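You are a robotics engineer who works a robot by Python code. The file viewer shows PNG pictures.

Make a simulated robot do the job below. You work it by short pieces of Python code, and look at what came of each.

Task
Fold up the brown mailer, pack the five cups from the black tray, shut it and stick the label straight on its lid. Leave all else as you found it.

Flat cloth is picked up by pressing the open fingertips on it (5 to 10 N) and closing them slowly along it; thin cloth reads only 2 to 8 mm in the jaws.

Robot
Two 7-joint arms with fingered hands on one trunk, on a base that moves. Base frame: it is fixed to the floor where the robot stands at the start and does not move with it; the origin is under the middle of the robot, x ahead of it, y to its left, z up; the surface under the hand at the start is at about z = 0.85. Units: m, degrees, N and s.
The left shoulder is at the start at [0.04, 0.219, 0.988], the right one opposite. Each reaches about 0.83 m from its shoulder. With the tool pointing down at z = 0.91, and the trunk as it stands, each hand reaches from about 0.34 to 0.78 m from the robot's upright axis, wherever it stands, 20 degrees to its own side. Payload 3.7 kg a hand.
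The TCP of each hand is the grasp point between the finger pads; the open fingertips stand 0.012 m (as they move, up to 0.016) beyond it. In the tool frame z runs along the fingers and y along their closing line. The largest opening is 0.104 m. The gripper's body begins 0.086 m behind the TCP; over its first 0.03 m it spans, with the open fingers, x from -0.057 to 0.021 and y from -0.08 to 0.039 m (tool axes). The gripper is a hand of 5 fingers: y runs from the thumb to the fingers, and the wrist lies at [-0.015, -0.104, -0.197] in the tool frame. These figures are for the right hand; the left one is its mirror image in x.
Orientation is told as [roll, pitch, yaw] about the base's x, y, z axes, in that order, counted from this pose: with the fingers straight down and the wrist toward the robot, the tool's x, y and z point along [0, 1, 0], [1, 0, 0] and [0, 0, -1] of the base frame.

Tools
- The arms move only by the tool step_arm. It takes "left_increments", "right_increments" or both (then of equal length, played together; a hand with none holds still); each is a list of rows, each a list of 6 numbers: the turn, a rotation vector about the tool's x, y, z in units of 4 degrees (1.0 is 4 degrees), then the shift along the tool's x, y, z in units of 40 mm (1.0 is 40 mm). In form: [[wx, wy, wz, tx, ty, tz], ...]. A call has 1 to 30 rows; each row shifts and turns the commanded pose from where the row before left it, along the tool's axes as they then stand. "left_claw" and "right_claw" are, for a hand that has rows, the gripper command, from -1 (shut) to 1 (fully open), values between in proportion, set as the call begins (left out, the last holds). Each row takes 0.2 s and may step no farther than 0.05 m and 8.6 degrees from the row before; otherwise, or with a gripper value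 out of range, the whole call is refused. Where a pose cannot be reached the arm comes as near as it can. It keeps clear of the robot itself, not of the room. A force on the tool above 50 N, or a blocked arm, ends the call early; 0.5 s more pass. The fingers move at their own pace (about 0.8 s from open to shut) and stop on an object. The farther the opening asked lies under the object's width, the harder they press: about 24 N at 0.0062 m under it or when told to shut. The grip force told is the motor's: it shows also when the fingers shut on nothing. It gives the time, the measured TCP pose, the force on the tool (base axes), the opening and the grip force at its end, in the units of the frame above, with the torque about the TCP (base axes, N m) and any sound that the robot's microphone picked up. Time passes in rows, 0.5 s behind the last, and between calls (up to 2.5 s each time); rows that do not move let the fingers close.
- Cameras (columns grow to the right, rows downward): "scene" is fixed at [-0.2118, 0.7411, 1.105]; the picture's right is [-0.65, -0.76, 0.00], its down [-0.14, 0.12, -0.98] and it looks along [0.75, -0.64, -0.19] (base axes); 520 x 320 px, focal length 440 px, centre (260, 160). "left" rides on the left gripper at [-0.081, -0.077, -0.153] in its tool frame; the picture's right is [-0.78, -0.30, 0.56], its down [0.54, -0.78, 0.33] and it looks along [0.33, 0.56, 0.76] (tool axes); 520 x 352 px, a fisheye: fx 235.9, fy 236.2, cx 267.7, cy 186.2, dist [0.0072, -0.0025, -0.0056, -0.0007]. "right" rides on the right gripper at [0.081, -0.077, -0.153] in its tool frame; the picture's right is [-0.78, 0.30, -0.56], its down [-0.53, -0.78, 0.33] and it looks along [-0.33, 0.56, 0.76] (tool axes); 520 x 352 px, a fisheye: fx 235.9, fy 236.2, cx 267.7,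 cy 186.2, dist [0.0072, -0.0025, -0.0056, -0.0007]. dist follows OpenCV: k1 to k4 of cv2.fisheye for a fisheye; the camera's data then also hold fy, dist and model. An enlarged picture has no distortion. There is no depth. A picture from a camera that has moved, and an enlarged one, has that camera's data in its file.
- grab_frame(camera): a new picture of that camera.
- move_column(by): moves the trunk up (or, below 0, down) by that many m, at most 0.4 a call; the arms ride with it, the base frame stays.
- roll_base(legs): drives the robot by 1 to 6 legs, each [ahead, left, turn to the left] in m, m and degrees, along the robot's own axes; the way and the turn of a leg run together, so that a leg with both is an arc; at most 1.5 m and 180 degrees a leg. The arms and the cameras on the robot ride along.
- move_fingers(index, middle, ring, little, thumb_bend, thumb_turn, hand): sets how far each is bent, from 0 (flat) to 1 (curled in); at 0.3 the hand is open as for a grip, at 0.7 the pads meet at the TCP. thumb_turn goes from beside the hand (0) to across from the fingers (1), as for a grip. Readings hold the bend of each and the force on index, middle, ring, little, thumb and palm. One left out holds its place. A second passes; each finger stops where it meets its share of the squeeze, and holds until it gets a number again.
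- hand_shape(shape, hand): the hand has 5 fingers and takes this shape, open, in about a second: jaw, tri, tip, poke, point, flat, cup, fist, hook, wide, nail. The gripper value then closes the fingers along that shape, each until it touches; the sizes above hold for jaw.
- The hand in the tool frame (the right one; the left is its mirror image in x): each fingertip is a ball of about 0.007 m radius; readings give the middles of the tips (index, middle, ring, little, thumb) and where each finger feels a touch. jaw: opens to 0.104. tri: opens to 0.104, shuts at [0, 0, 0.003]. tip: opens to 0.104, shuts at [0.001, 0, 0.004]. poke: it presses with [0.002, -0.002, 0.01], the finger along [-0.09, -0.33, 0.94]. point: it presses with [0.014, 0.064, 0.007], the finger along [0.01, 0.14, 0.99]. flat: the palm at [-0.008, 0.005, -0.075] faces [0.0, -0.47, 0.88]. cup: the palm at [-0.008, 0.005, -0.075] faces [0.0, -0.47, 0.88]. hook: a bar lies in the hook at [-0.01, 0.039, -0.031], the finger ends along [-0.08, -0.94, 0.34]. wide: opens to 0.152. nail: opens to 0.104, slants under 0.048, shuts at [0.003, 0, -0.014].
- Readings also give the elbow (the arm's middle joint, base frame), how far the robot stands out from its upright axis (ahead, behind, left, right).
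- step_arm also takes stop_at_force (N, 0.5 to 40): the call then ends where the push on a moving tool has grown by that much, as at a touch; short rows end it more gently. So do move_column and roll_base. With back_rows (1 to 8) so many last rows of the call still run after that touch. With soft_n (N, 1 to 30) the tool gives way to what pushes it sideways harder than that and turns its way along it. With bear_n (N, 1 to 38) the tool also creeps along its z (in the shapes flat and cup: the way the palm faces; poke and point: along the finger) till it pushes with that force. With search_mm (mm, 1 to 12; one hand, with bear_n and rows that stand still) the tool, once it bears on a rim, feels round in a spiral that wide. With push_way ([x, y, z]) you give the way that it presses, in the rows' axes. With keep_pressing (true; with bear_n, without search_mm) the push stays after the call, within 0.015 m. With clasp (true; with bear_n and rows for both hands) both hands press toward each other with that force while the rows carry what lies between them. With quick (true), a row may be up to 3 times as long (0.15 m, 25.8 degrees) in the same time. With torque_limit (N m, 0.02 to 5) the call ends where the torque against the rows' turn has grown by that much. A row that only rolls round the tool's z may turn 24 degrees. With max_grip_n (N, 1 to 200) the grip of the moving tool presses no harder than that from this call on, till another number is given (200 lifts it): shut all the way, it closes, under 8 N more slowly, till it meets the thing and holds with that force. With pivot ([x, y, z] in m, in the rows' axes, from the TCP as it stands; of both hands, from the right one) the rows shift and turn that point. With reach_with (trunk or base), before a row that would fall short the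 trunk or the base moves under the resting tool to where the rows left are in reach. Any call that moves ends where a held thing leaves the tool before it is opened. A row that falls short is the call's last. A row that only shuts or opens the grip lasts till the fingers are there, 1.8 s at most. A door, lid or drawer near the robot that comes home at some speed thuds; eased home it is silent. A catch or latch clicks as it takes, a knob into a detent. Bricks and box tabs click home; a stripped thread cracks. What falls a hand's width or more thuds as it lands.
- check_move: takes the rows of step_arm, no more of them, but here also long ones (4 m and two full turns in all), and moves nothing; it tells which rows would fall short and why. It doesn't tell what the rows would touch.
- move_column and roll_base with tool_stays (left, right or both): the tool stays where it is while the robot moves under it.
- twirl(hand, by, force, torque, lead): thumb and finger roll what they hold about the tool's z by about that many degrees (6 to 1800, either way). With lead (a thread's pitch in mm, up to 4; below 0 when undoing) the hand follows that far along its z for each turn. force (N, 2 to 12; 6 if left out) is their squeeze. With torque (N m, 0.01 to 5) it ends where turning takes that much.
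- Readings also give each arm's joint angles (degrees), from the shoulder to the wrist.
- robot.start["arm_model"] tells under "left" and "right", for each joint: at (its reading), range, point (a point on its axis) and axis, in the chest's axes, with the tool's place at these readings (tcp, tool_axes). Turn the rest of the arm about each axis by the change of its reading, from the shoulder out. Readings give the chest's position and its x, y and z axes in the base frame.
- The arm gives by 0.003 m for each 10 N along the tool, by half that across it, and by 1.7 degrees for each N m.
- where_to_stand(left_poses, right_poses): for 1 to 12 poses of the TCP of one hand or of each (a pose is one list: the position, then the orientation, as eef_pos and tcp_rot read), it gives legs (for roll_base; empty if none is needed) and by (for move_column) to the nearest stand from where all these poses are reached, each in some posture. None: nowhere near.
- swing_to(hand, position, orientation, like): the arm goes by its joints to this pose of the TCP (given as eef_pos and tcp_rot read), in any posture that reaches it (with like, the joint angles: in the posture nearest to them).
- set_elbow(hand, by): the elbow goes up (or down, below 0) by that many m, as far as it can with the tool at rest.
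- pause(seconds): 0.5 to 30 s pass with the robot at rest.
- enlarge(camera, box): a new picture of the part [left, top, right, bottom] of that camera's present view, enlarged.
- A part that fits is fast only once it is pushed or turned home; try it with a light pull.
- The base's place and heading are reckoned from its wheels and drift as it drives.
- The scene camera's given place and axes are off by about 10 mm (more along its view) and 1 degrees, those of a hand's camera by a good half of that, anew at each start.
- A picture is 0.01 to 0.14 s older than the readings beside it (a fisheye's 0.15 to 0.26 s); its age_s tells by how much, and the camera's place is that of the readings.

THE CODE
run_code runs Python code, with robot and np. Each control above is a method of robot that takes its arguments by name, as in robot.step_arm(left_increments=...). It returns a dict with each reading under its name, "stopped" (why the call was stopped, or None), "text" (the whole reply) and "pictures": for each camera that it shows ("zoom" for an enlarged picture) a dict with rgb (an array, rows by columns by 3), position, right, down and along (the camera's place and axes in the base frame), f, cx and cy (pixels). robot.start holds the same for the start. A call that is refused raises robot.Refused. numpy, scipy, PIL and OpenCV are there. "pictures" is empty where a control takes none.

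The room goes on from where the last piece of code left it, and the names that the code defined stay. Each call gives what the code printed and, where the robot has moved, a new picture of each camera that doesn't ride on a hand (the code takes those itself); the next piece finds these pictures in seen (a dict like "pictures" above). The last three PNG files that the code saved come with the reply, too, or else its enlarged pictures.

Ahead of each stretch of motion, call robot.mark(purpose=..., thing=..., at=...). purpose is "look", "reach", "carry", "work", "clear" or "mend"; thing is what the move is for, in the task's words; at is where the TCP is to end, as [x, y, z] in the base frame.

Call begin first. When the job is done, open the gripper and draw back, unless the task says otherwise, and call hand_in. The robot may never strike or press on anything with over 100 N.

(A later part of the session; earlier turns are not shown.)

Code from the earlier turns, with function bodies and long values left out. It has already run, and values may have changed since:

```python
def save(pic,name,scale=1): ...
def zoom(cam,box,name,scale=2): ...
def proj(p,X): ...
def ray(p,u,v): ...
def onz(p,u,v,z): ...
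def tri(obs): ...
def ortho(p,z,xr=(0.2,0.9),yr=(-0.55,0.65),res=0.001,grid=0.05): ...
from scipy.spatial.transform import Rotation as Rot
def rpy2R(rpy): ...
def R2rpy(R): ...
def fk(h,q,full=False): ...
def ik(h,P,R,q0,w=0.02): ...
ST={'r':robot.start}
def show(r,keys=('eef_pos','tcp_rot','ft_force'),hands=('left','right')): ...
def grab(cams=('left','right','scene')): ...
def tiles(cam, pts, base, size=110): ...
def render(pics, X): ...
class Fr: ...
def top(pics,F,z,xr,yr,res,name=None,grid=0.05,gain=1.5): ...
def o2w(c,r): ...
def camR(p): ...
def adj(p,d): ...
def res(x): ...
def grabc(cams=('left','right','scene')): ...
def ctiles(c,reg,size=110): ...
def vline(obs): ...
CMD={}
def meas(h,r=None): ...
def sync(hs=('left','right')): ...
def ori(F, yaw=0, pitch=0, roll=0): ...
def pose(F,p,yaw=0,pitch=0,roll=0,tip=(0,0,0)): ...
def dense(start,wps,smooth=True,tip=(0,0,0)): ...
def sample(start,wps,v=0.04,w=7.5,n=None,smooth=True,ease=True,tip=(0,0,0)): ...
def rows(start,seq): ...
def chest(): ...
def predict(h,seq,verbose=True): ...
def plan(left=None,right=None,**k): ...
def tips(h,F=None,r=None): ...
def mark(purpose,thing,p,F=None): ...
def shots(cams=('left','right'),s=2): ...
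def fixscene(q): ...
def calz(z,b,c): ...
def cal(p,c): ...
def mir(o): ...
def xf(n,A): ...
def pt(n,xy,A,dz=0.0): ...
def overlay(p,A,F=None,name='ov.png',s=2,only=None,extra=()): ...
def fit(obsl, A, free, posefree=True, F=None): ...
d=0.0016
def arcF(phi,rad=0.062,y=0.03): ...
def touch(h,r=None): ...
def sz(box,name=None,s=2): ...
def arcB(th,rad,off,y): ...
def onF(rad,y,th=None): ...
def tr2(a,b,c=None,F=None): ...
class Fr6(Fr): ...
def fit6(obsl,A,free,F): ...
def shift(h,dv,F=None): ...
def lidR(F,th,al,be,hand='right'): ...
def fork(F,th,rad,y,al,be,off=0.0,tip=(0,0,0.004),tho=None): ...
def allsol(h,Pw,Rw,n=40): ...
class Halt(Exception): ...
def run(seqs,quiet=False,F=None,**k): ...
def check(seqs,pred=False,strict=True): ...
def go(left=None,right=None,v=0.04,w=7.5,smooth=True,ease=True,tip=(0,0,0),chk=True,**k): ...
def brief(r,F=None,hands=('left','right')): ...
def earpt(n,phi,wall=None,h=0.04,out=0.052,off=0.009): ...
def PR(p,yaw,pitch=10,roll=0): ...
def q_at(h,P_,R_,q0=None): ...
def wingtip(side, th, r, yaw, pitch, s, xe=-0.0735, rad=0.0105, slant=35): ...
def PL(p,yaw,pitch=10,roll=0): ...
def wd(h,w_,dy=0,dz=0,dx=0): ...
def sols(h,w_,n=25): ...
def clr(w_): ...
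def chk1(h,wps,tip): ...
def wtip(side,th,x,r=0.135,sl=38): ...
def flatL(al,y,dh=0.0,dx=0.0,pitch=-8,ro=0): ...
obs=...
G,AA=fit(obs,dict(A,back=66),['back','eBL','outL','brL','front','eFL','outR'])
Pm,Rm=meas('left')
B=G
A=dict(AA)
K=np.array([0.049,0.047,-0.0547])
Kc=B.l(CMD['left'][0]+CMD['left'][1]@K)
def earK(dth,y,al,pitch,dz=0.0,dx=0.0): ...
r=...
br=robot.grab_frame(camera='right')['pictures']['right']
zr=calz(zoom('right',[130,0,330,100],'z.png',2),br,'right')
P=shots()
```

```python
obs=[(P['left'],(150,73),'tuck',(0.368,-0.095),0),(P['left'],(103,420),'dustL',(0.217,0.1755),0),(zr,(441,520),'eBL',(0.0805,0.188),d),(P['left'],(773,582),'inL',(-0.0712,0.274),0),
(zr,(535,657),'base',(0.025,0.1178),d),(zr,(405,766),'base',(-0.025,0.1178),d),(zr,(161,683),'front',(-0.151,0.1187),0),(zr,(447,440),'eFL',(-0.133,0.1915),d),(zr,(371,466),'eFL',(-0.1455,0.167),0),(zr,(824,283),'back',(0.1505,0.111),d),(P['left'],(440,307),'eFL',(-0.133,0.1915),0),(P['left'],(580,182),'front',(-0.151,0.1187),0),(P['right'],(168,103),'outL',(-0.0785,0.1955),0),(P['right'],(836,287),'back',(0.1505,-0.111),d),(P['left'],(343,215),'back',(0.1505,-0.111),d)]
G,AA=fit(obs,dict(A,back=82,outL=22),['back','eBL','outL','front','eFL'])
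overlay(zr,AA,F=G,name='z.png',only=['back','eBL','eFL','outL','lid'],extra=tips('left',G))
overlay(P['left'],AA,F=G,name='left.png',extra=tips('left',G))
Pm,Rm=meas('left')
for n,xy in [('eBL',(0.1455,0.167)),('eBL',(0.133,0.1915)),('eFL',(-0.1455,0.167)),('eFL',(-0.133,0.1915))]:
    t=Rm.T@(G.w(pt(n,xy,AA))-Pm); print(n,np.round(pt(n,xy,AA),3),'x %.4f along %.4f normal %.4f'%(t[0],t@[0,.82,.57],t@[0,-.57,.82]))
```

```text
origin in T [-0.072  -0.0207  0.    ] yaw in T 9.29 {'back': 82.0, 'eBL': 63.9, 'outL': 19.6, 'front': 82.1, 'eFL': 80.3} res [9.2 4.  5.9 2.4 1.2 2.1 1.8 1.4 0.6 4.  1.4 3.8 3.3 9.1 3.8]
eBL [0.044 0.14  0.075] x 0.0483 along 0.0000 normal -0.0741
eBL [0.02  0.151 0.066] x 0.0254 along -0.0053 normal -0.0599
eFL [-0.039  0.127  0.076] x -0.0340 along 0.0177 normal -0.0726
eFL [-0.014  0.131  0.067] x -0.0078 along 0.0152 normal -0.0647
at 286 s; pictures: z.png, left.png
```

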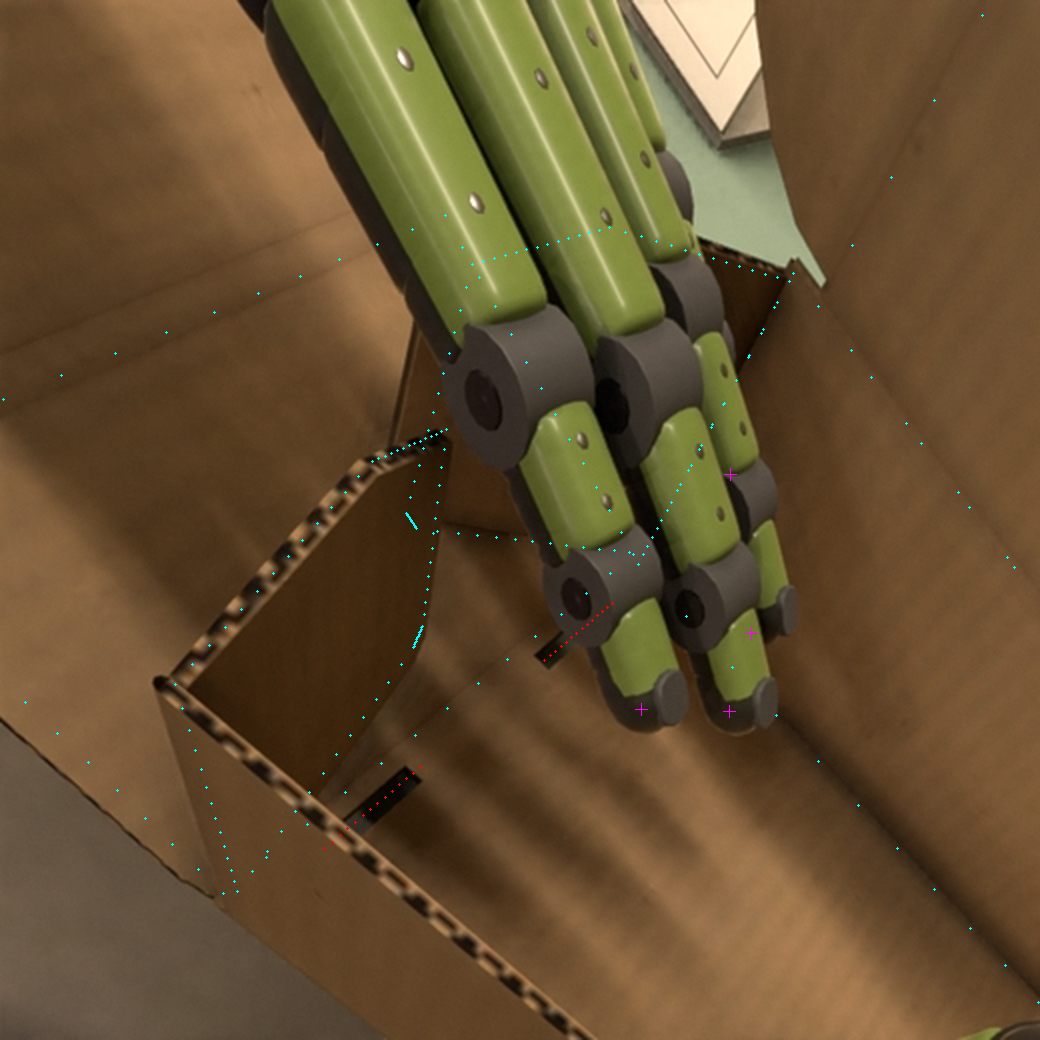

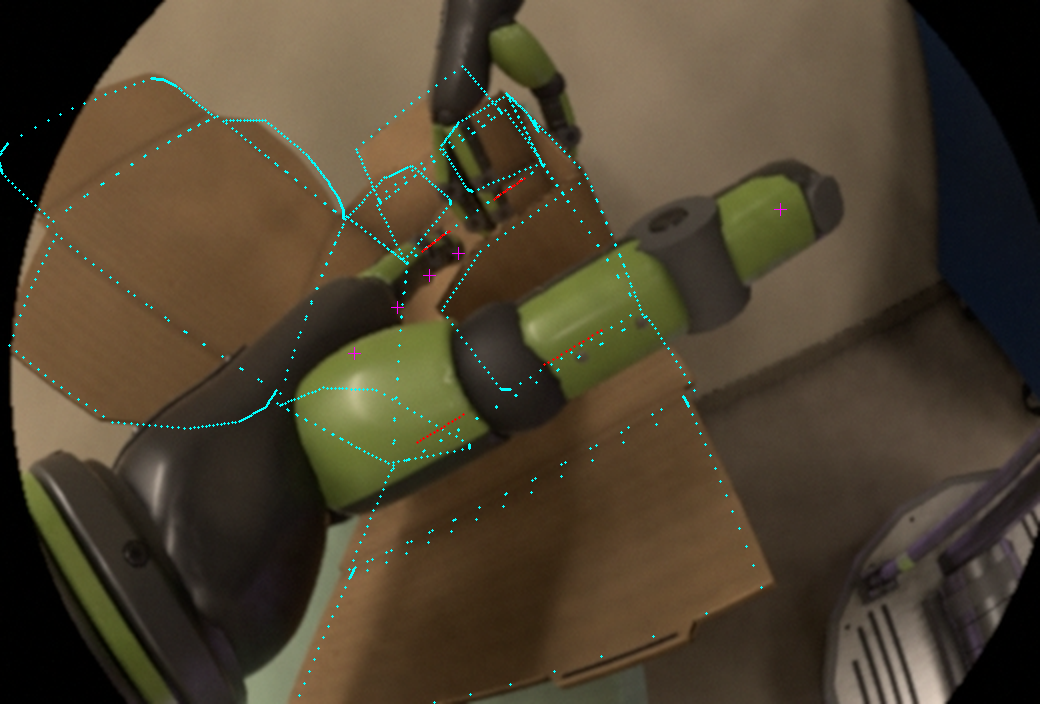

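```python
B=G; A=dict(AA)
mark('work','brown mailer: front wall',B.l(meas('right')[0]))
r=robot.move_fingers(hand='right',thumb_bend=0.87); ST['r']=r; brief(r,B); print(np.round(tips('right')[4],3),touch('right'),r['right_bend'])
Kc=B.l(CMD['left'][0]+CMD['left'][1]@K); print(Kc)
mark('work','brown mailer: ears',B.l(earK(8,0.129,0,-14)[0]))
r=go(left=[earK(4,0.131,4,-14,-0.0005),earK(8,0.130,2,-14,-0.001)],tip=K,v=0.004,w=2,F=B)
print(touch('left'),np.round(tips('left'),3))
br=robot.grab_frame(camera='right')['pictures']['right']
zr=calz(zoom('right',[130,0,330,100],'z.png',2),br,'right')
P=shots()
overlay(P['left'],dict(A,back=89,front=89,eBL=68,outL=14),name='left.png')
```

```text
t 286.8 stopped: None
  left tcp [-0.0106  0.1668  0.0119] ypr [-91.  -14.8  -5.7] F [ 0.7 -0.8  5.8] ff [0.0, 0.0, 0.1, 4.7, 0.0, 0.0] open 0.1488 err [-2.4  0.9  2. ] elbow [-0.175  0.58   0.188]
  right tcp [-0.0921 -0.0197  0.0228] ypr [ 5.8 10.3 -0.7] F [-3.3 -1.4 12.5] ff [0.0, 15.4, 0.1, 0.0, 4.1, 0.0] open 0.0323 err [ 0.5 -0.3  3.3] elbow [-0.216 -0.14   0.524]
[-0.079 -0.01   0.028] [None, [-0.0146, -0.0191, 0.0032], None, None, [-0.073, -0.0103, 0.0275]] [0.3, 0.21, 0.3, 0.31, 0.98, 0.8]
[0.046  0.1316 0.069 ]
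t 288.1 stopped: None
  left tcp [-0.0129  0.1643  0.0044] ypr [-91.4 -14.9  -2. ] F [2.6 0.1 6.2] ff [6.7, 0.0, 0.0, 0.2, 0.0, 0.0] open 0.1501 err [0.2 0.2 4.1] elbow [-0.181  0.578  0.182]
  right tcp [-0.092  -0.0197  0.0228] ypr [ 6.  10.4 -0.7] F [-3.7 -0.4 14. ] ff [0.1, 15.8, 0.1, 0.0, 4.4, 0.0] open 0.0321 err [ 0.6 -0.2  3.3] elbow [-0.211 -0.139  0.526]
[[-0.0248, 0.1236, 0.0697], None, None, None, None] [[-0.025  0.076  0.055]
 [-0.003  0.067  0.051]
 [ 0.019  0.074  0.052]
 [ 0.037  0.102  0.051]
 [-0.117  0.213  0.077]]
at 289 s; pictures: scene, z.png, right.png, left.png
```

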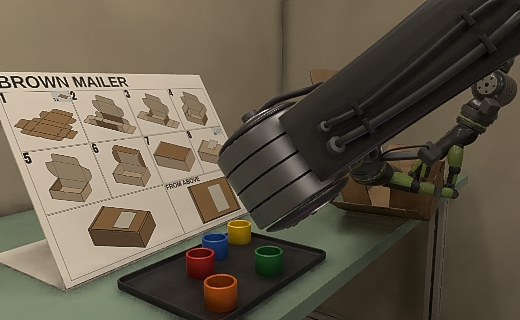

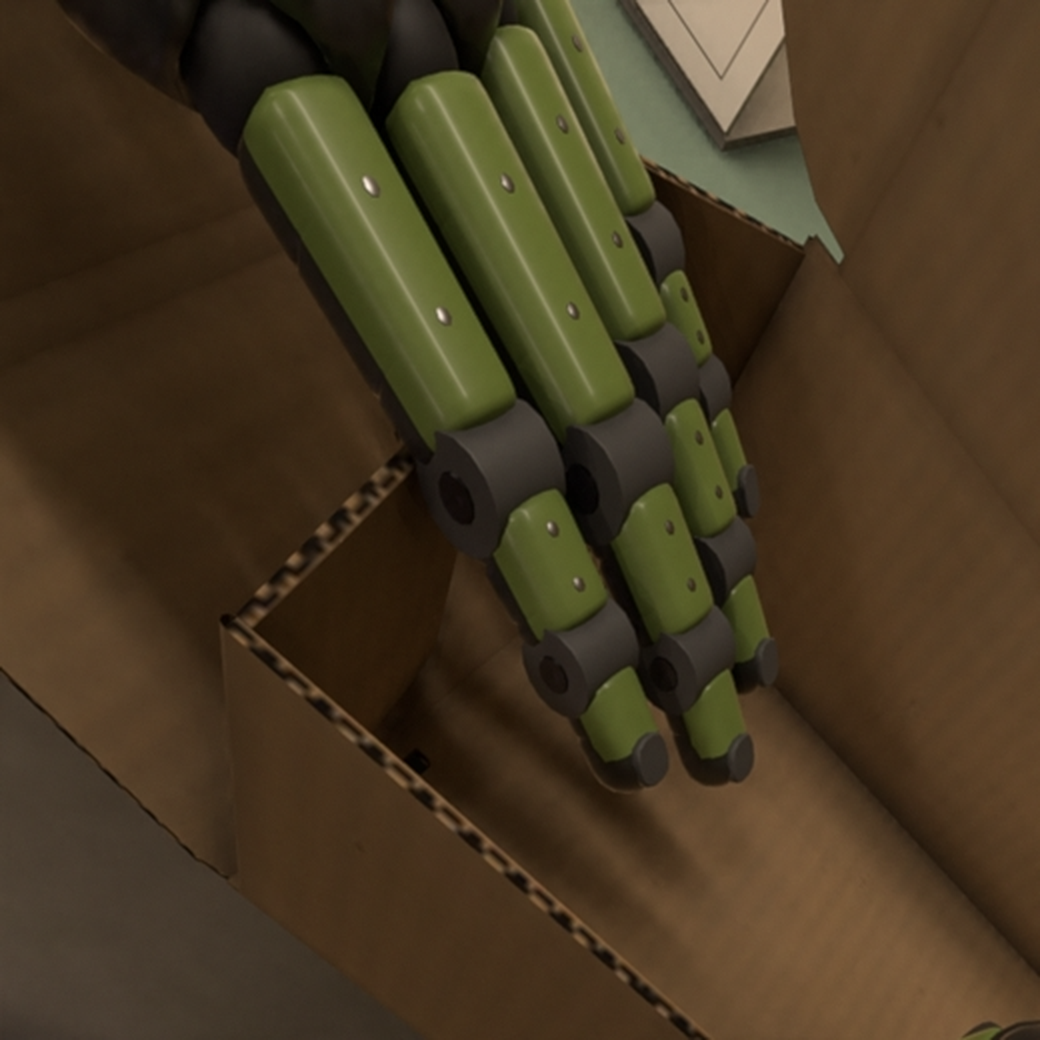

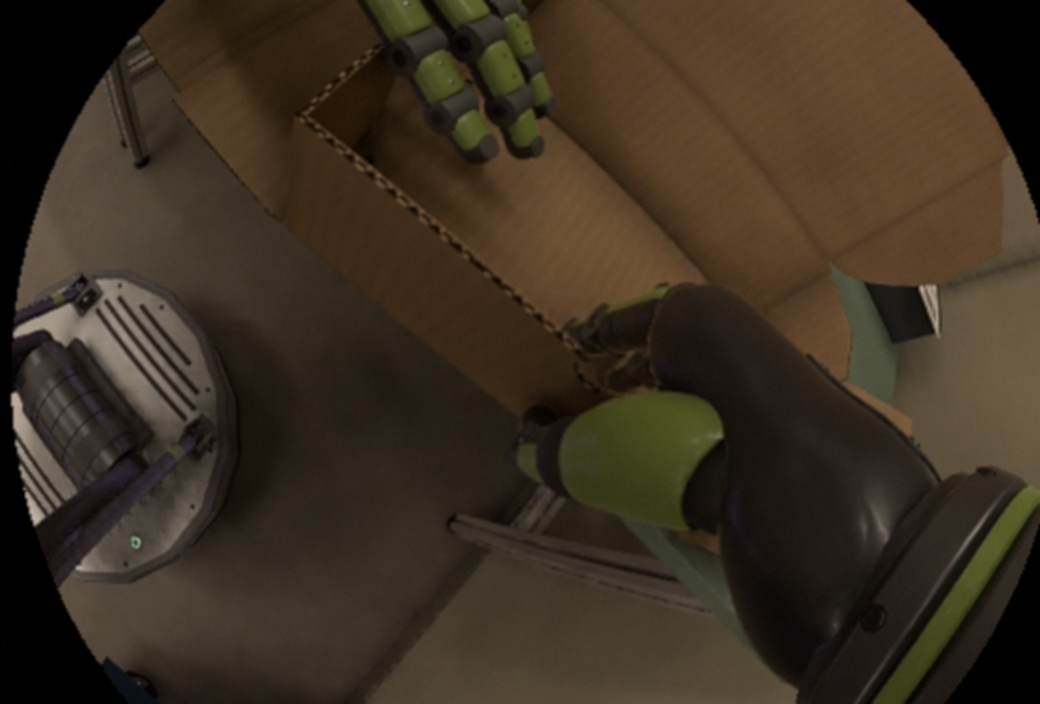

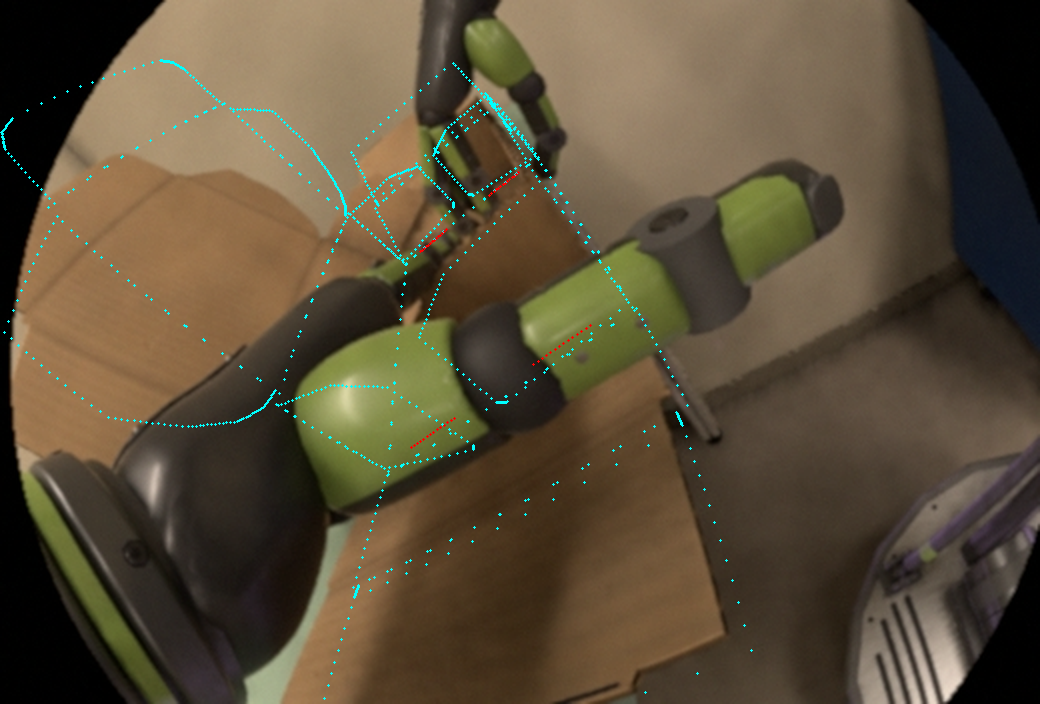

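```python
obs=[(P['left'],(124,153),'tuck',(0.368,-0.095),0),(P['left'],(724,632),'inL',(-0.0712,0.274),0),(P['left'],(321,236),'back',(0.1505,-0.111),d),
(zr,(421,749),'base',(-0.025,0.1178),d),(zr,(226,620),'front',(-0.151,0.1187),0),(zr,(841,261),'back',(0.1505,0.111),d),(zr,(812,238),'back',(0.1505,0.1187),d),(P['right'],(176,98),'outL',(-0.0785,0.1955),0),(zr,(236,880),'base',(-0.0785,0.1212),0),(P['right'],(833,262),'back',(0.1505,-0.111),d),(zr,(650,160),'eBL',(0.1455,0.167),0),(zr,(405,455),'eFL',(-0.1455,0.167),0),(P['left'],(543,180),'front',(-0.151,0.1187),0)]
G,AA=fit(obs,dict(A,back=68,outL=15,front=88),['back','eBL','outL','front','eFL'])
overlay(zr,AA,F=G,name='z.png',only=['back','eBL','eFL','outL','lid'],extra=tips('left',G))
overlay(P['left'],AA,F=G,name='left.png',extra=tips('left',G)); overlay(P['right'],AA,F=G,name='right.png')
print(np.round(tips('left',G),3),np.round(tips('right',G),3),G.l(B.w(touch('left')[0])),G.l(B.w(touch('right')[4])))
Pm,Rm=meas('left'); t=Rm.T@(B.w(touch('left')[0])-Pm); print(t,t@[0,.82,.57],t@[0,-.57,.82])
```

```text
origin in T [-0.0662 -0.0164  0.    ] yaw in T 10.38 {'back': 73.2, 'eBL': 61.3, 'outL': 19.5, 'front': 85.4, 'eFL': 80.6} res [3.8 0.9 8.  0.9 1.8 4.  2.4 2.3 0.7 8.4 0.4 1.  1.9]
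[[-0.03   0.074  0.055]
 [-0.009  0.064  0.051]
 [ 0.014  0.071  0.052]
 [ 0.032  0.098  0.051]
 [-0.12   0.212  0.077]] [[-0.042 -0.011  0.009]
 [-0.026 -0.026  0.009]
 [-0.038 -0.044  0.012]
 [-0.038 -0.06   0.031]
 [-0.085 -0.012  0.028]] [-0.029   0.1208  0.0697] [-0.0805 -0.0125  0.028 ]
[-0.0127  0.0564 -0.0522] 0.016479793492930578 -0.07490030104362254
at 289 s; pictures: z.png, left.png, right.png
```

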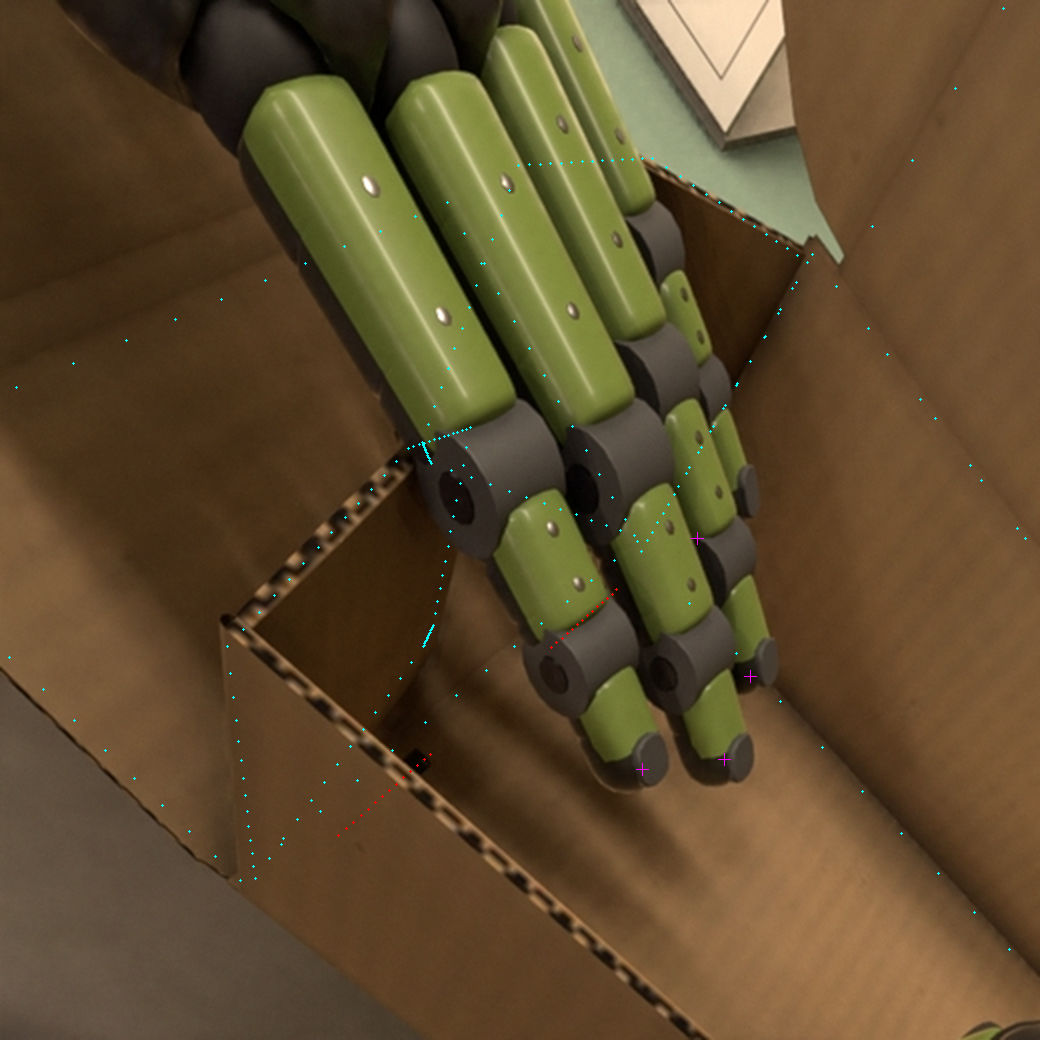

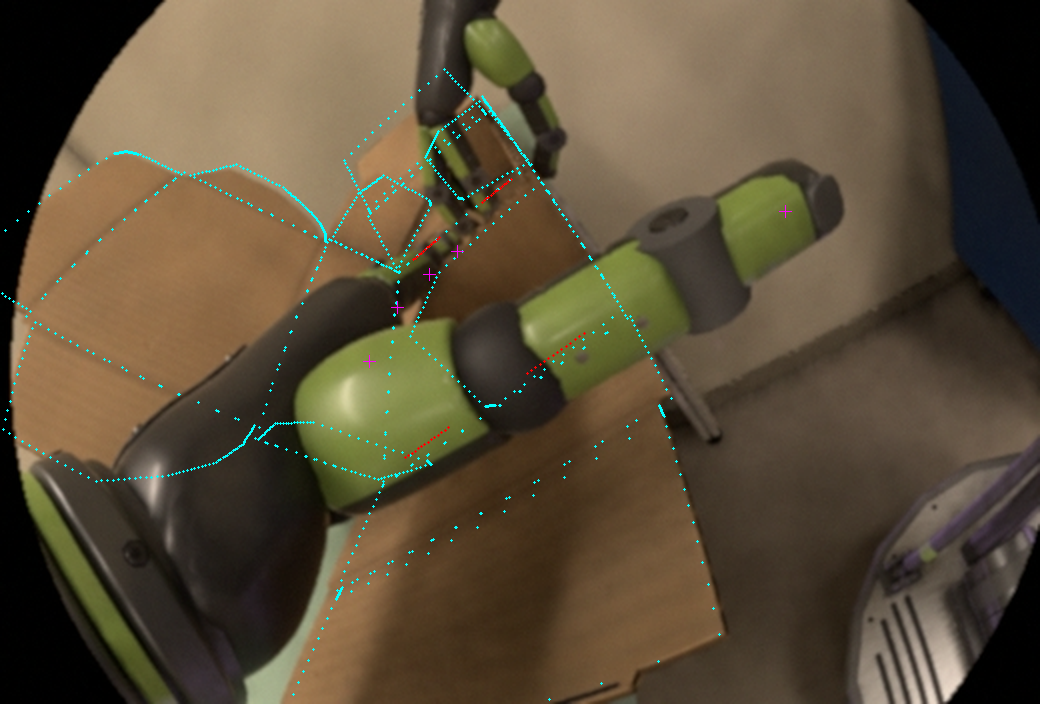

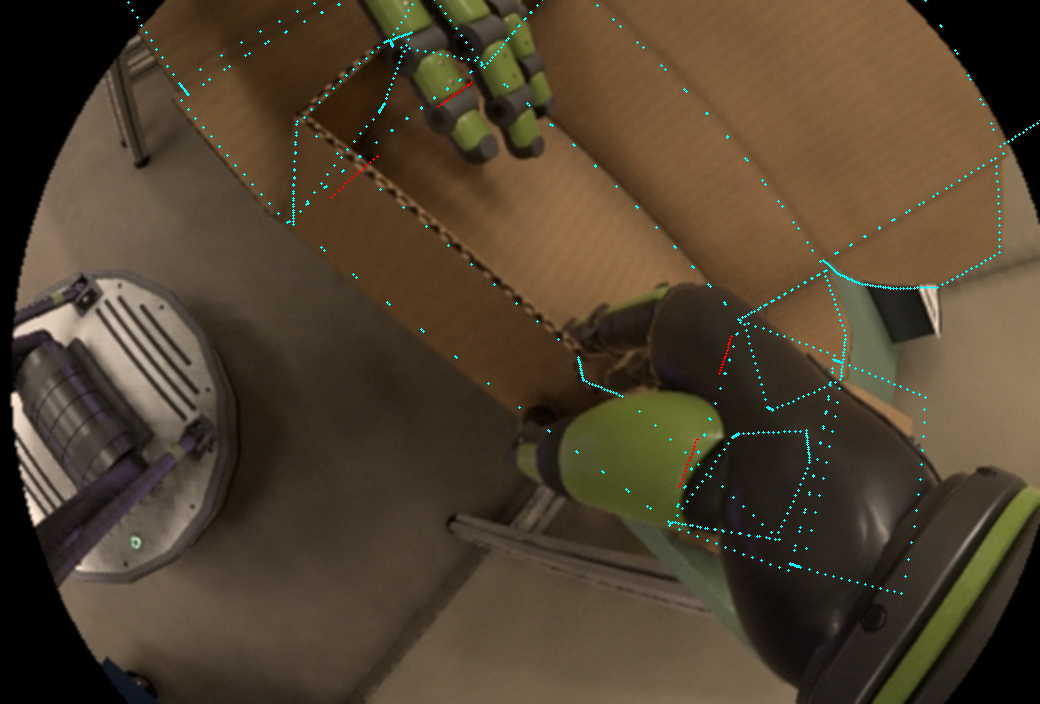

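```python
B=G; A=dict(AA); c,Rc=chest()
K=np.array([0.049,0.047,-0.0547])
def levK(th,out,y,dh,al,pitch):
    t=np.radians(th); h=0.0718-0.0035*out/0.042+dh
    p=np.array([0.0772+h*np.cos(t)-out*np.sin(t),y,d+h*np.sin(t)+out*np.cos(t)])
    Ra=Rot.from_rotvec(np.radians(al)*np.array([0,1.,0])).as_matrix()
    R_=B.R@Ra@B.R.T@ori(B,-92,pitch,0)
    return B.w(p)-R_@K,R_
print(B.l(CMD['left'][0]+CMD['left'][1]@K))
w1=[levK(88,0.052,0.131,0.010,4,-19),levK(80,0.046,0.134,0.012,10,-29),levK(72,0.036,0.137,0.007,17,-36)]
w2=[levK(72,0.036,0.137,-0.002,17,-36),levK(78,0.036,0.135,-0.003,12,-36),levK(84,0.036,0.133,-0.003,7,-36),levK(90,0.036,0.131,-0.003,3,-36)]
for w_ in w1+w2: print(np.round(B.l(w_[0]+w_[1]@K),4))
sq=plan(left=w1+w2,tip=K); o=predict('left',sq['left']); check(sq)
for x in o: print(np.round(x[0]),np.round(x[3],3),np.round(x[4],3))
```

```text
[0.0329 0.1261 0.063 ]
[0.0279 0.131  0.0808]
[0.0458 0.134  0.0883]
[0.0664 0.137  0.0848]
[0.0636 0.137  0.0763]
[0.0557 0.135  0.0734]
[0.0483 0.133  0.0708]
[0.0412 0.131  0.0674]
left n 7 max err 0.0000 0.0 q end [ 36.  14. -76.  89.  86. -22. -48.] elbow [-0.2423  0.5804  0.1244] wrist [-0.1116  0.3193  0.0951] min y elbow/wrist 0.580 0.298
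every row is in reach
[ 51.  14. -85.  99.  59. -37.  -5.] [-0.188  0.583  0.177] [-0.117  0.298  0.169]
[ 49.  15. -84.  98.  66. -30. -10.] [-0.195  0.592  0.172] [-0.111  0.311  0.158]
[ 46.  16. -81.  94.  81. -26. -25.] [-0.206  0.593  0.161] [-0.097  0.321  0.141]
[ 40.  14. -73.  89.  95. -28. -40.] [-0.225  0.585  0.139] [-0.082  0.33   0.123]
[ 37.  14. -72.  88.  96. -27. -46.] [-0.237  0.581  0.129] [-0.091  0.328  0.106]
[ 37.  14. -75.  89.  89. -23. -47.] [-0.24   0.581  0.126] [-0.105  0.322  0.099]
[ 36.  14. -76.  89.  86. -22. -48.] [-0.242  0.58   0.124] [-0.112  0.319  0.095]
at 289 s; pictures: scene
```

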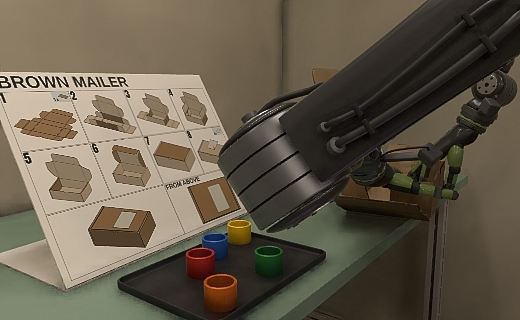

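```python
w1=[levK(88,0.052,0.131,0.011,4,-19),levK(78,0.046,0.135,0.015,12,-28),levK(68,0.038,0.138,0.012,20,-34),levK(61,0.034,0.138,0.007,25,-36)]
mark('mend','brown mailer: back wall',B.l(w1[-1][0]))
r=go(left=w1,tip=K,v=0.012,w=5,F=B)
print(touch('left'),np.round(tips('left'),3))
br=robot.grab_frame(camera='right')['pictures']['right']
zr=calz(zoom('right',[130,0,330,100],'z.png',2),br,'right')
P=shots()
AA=dict(A,back=61,eBL=62,outL=22)
overlay(P['left'],AA,name='left.png'); overlay(zr,AA,name='z.png',only=['back','eBL','eFL','outL','lid'],extra=tips('left'))
```

```text
t 291.8 stopped: None
  left tcp [0.0079 0.147  0.0407] ypr [-74.8 -32.9 -29.8] F [-0.2  0.1 -0.5] ff [0.0, 0.0, 0.1, 0.0, 0.1, 0.0] open 0.1489 err [-1.8  1.4  0.7] elbow [-0.214  0.587  0.145]
  right tcp [-0.099  -0.0211  0.0228] ypr [ 4.9 10.4 -0.7] F [-4.1 -0.5 13.4] ff [0.0, 15.2, 0.0, 0.1, 4.7, 0.0] open 0.0321 err [ 0.5 -0.2  3.3] elbow [-0.215 -0.141  0.525]
None [[ 0.027  0.083  0.115]
 [ 0.049  0.073  0.108]
 [ 0.068  0.08   0.098]
 [ 0.086  0.105  0.086]
 [-0.068  0.217  0.129]]
at 292 s; pictures: scene, right.png, left.png, z.png
```

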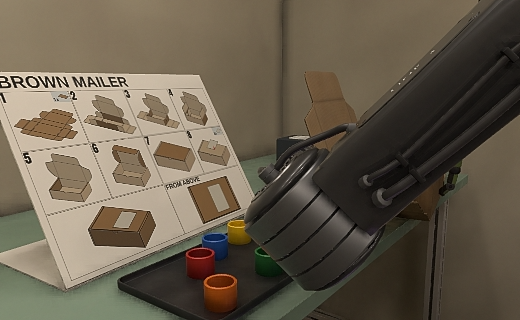

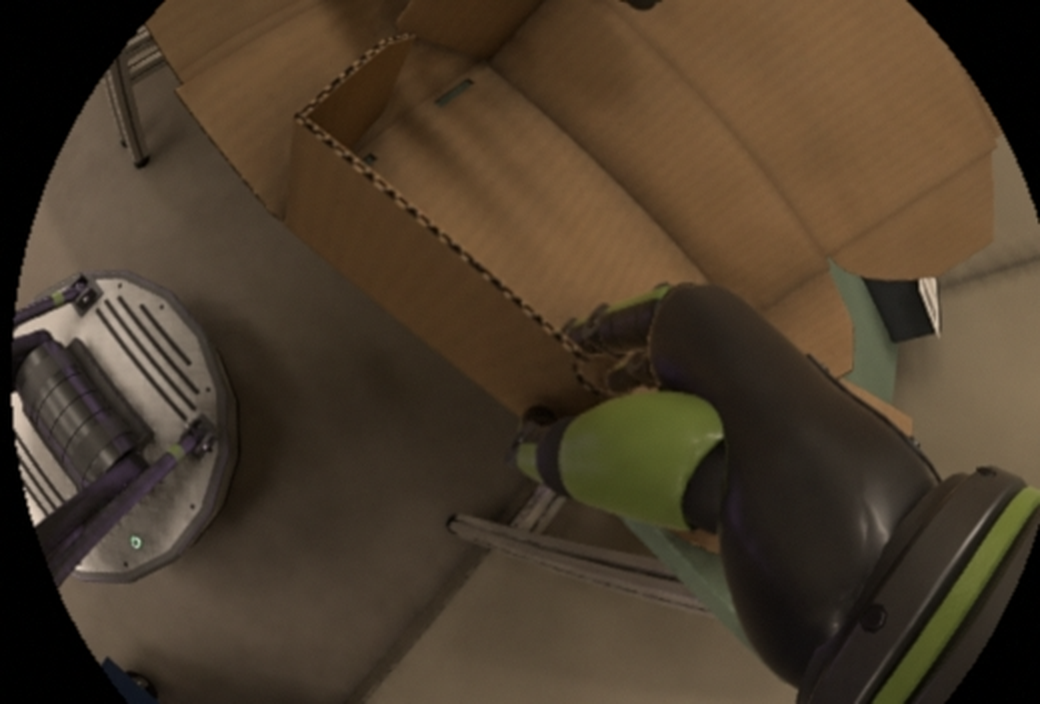

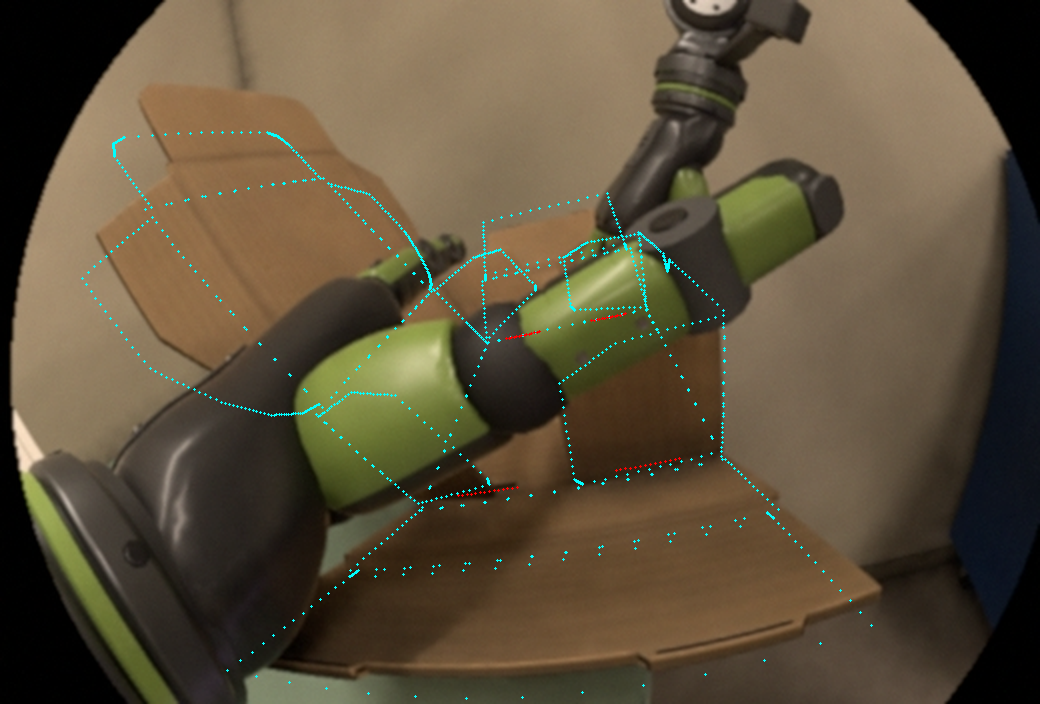

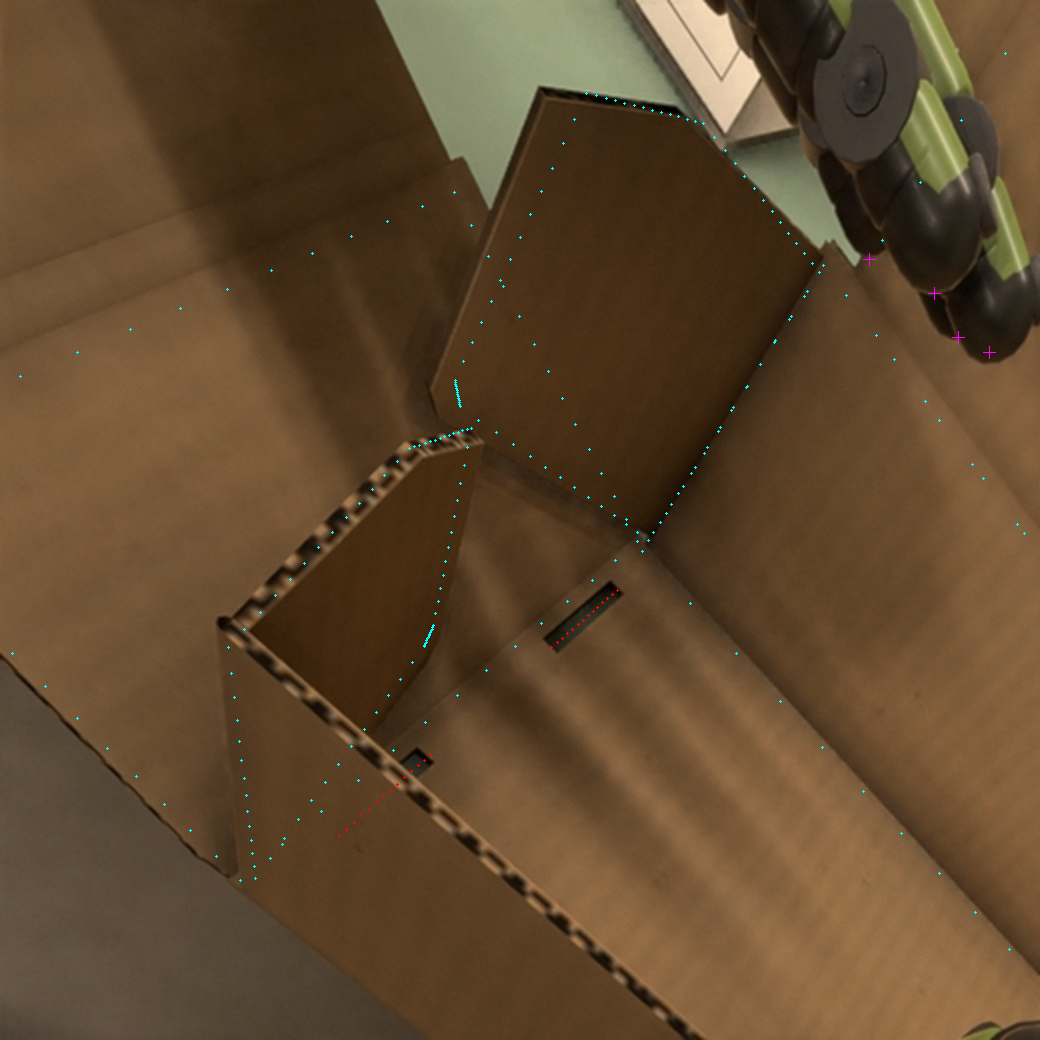

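```python
w2=[levK(69,0.035,0.138,0.005,20,-36),levK(70,0.036,0.138,-0.002,19,-36),levK(76,0.036,0.136,-0.003,14,-36),levK(82,0.036,0.134,-0.003,9,-36)]
mark('work','brown mailer: ears',B.l(levK(90,0.036,0.131,-0.003,3,-36)[0]))
r=go(left=w2,tip=K,v=0.005,w=3.5,F=B)
print(touch('left'),np.round(tips('left'),3))
br=robot.grab_frame(camera='right')['pictures']['right']
zr=calz(zoom('right',[130,0,330,100],'z.png',2),br,'right')
P=shots()
AA=dict(A,back=82,eBL=66,outL=20)
overlay(P['left'],AA,name='left.png'); overlay(zr,AA,name='z.png',only=['back','eBL','eFL','outL','lid'],extra=tips('left'))
```

```text
t 294.0 stopped: None
  left tcp [-0.0106  0.143   0.0104] ypr [-85.9 -36.1 -10.2] F [-0.8  0.7  2.4] ff [0.0, 0.0, 0.0, 2.4, 0.1, 0.1] open 0.1489 err [-1.9  1.4  2. ] elbow [-0.224  0.592  0.14 ]
  right tcp [-0.0991 -0.021   0.0228] ypr [ 4.9 10.5 -0.7] F [-3.5 -0.  12.5] ff [0.1, 15.0, 0.0, 0.0, 4.3, 0.0] open 0.0321 err [ 0.4 -0.1  3.3] elbow [-0.214 -0.141  0.527]
[None, None, None, [0.0517, 0.1319, 0.0751], None] [[-0.013  0.08   0.088]
 [ 0.009  0.069  0.087]
 [ 0.031  0.077  0.083]
 [ 0.056  0.102  0.082]
 [-0.109  0.214  0.074]]
at 294 s; pictures: scene, right.png, left.png, z.png
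```

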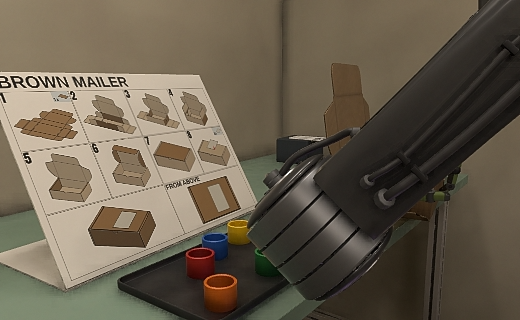

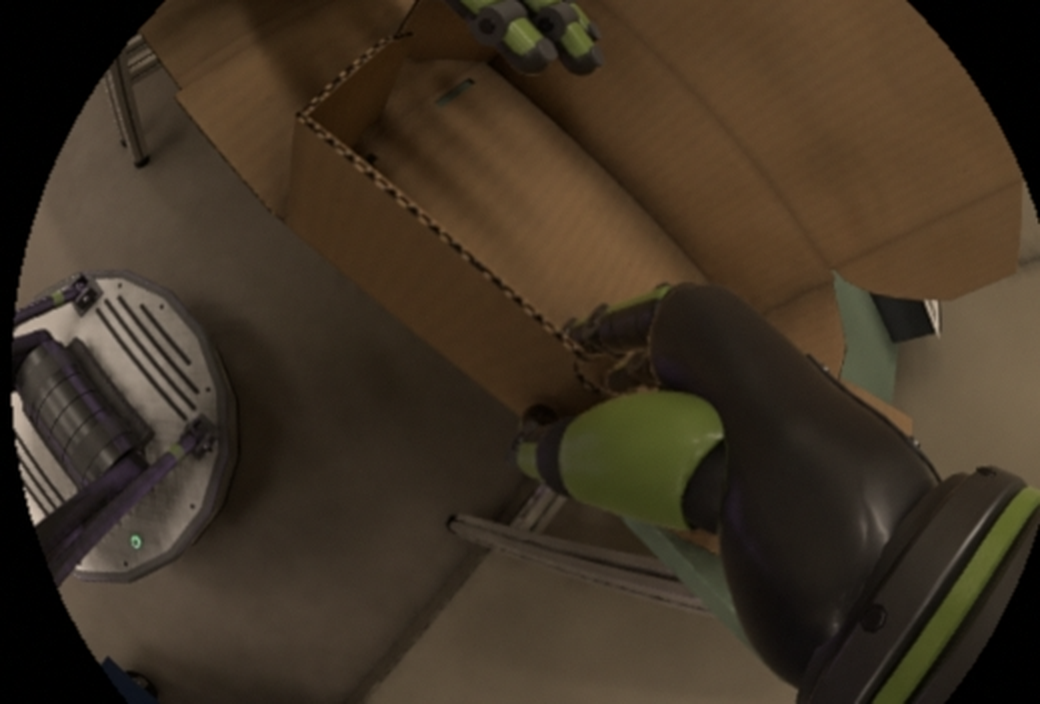

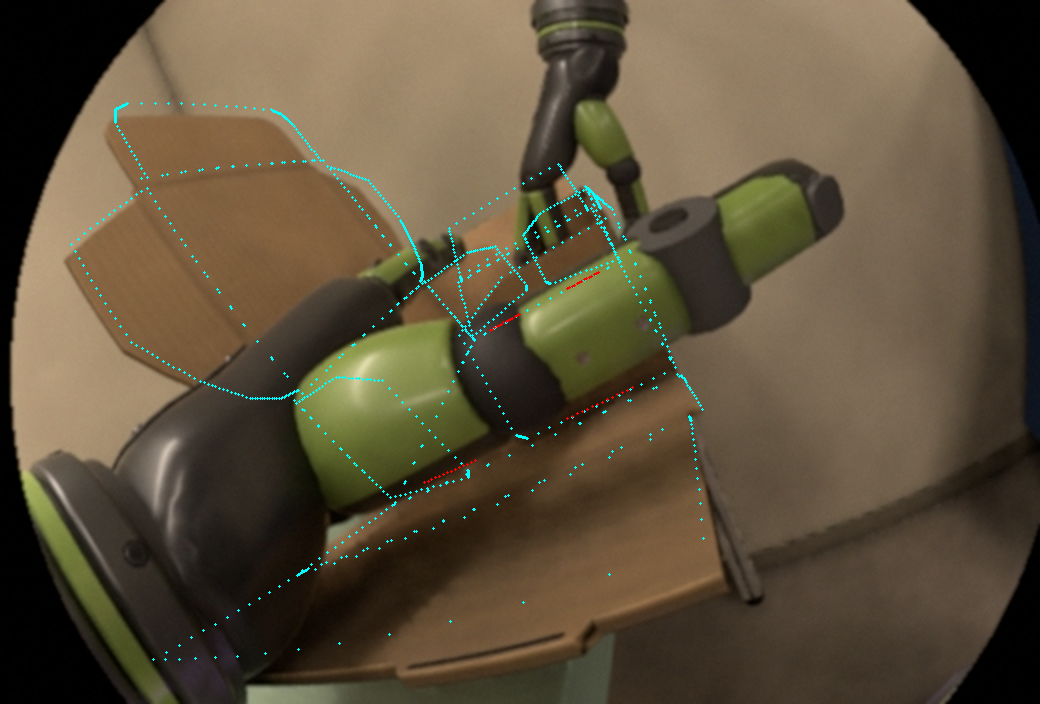

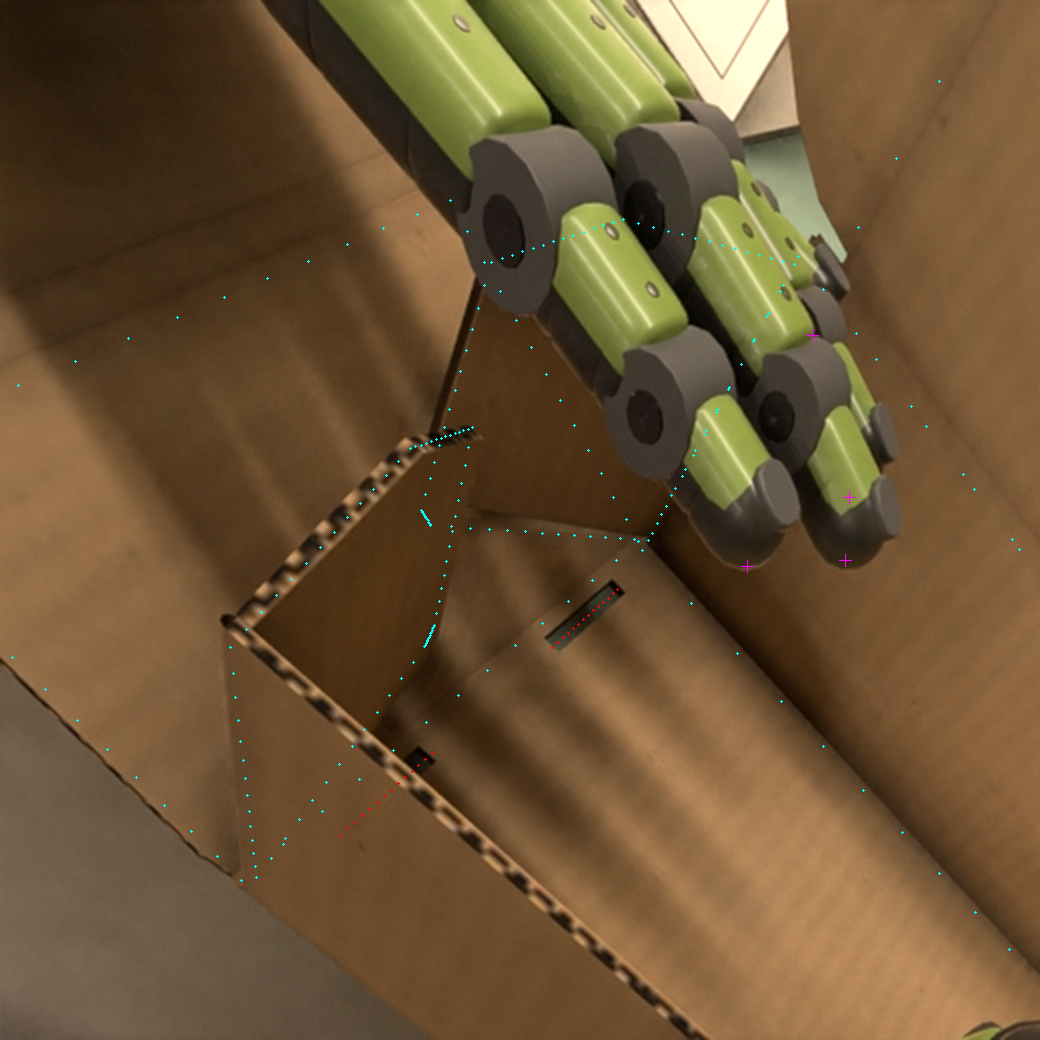

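```python
r=go(left=[levK(87,0.036,0.133,-0.003,4,-36),levK(92,0.036,0.131,-0.0035,0,-36)],tip=K,v=0.004,w=2.5,F=B)
print(touch('left'),np.round(tips('left'),3))
br=robot.grab_frame(camera='right')['pictures']['right']
zr=calz(zoom('right',[130,0,330,100],'z.png',2),br,'right')
P=shots()
AA=dict(A,back=89,eBL=68,outL=12,front=88)
overlay(P['left'],AA,name='left.png'); overlay(zr,AA,name='z.png',only=['back','eBL','eFL','outL','lid'],extra=tips('left'))
```

```text
t 295.8 stopped: None
  left tcp [-0.0116  0.14   -0.0037] ypr [-92.5 -36.1   0.7] F [-0.8  0.2  3.9] ff [0.2, 0.0, 0.0, 4.5, 0.0, 0.0] open 0.1489 err [-1.8  1.4  2.6] elbow [-0.225  0.59   0.139]
  right tcp [-0.099  -0.021   0.0228] ypr [ 4.9 10.5 -0.7] F [-2.2 -1.3 12.2] ff [0.0, 13.6, 0.1, 0.1, 4.1, 0.0] open 0.032 err [ 0.5 -0.1  3.3] elbow [-0.216 -0.141  0.522]
[None, None, None, [0.0434, 0.1282, 0.073], None] [[-0.026  0.076  0.072]
 [-0.004  0.066  0.075]
 [ 0.018  0.073  0.074]
 [ 0.045  0.099  0.076]
 [-0.118  0.211  0.044]]
at 296 s; pictures: scene, right.png, left.png, z.png
```

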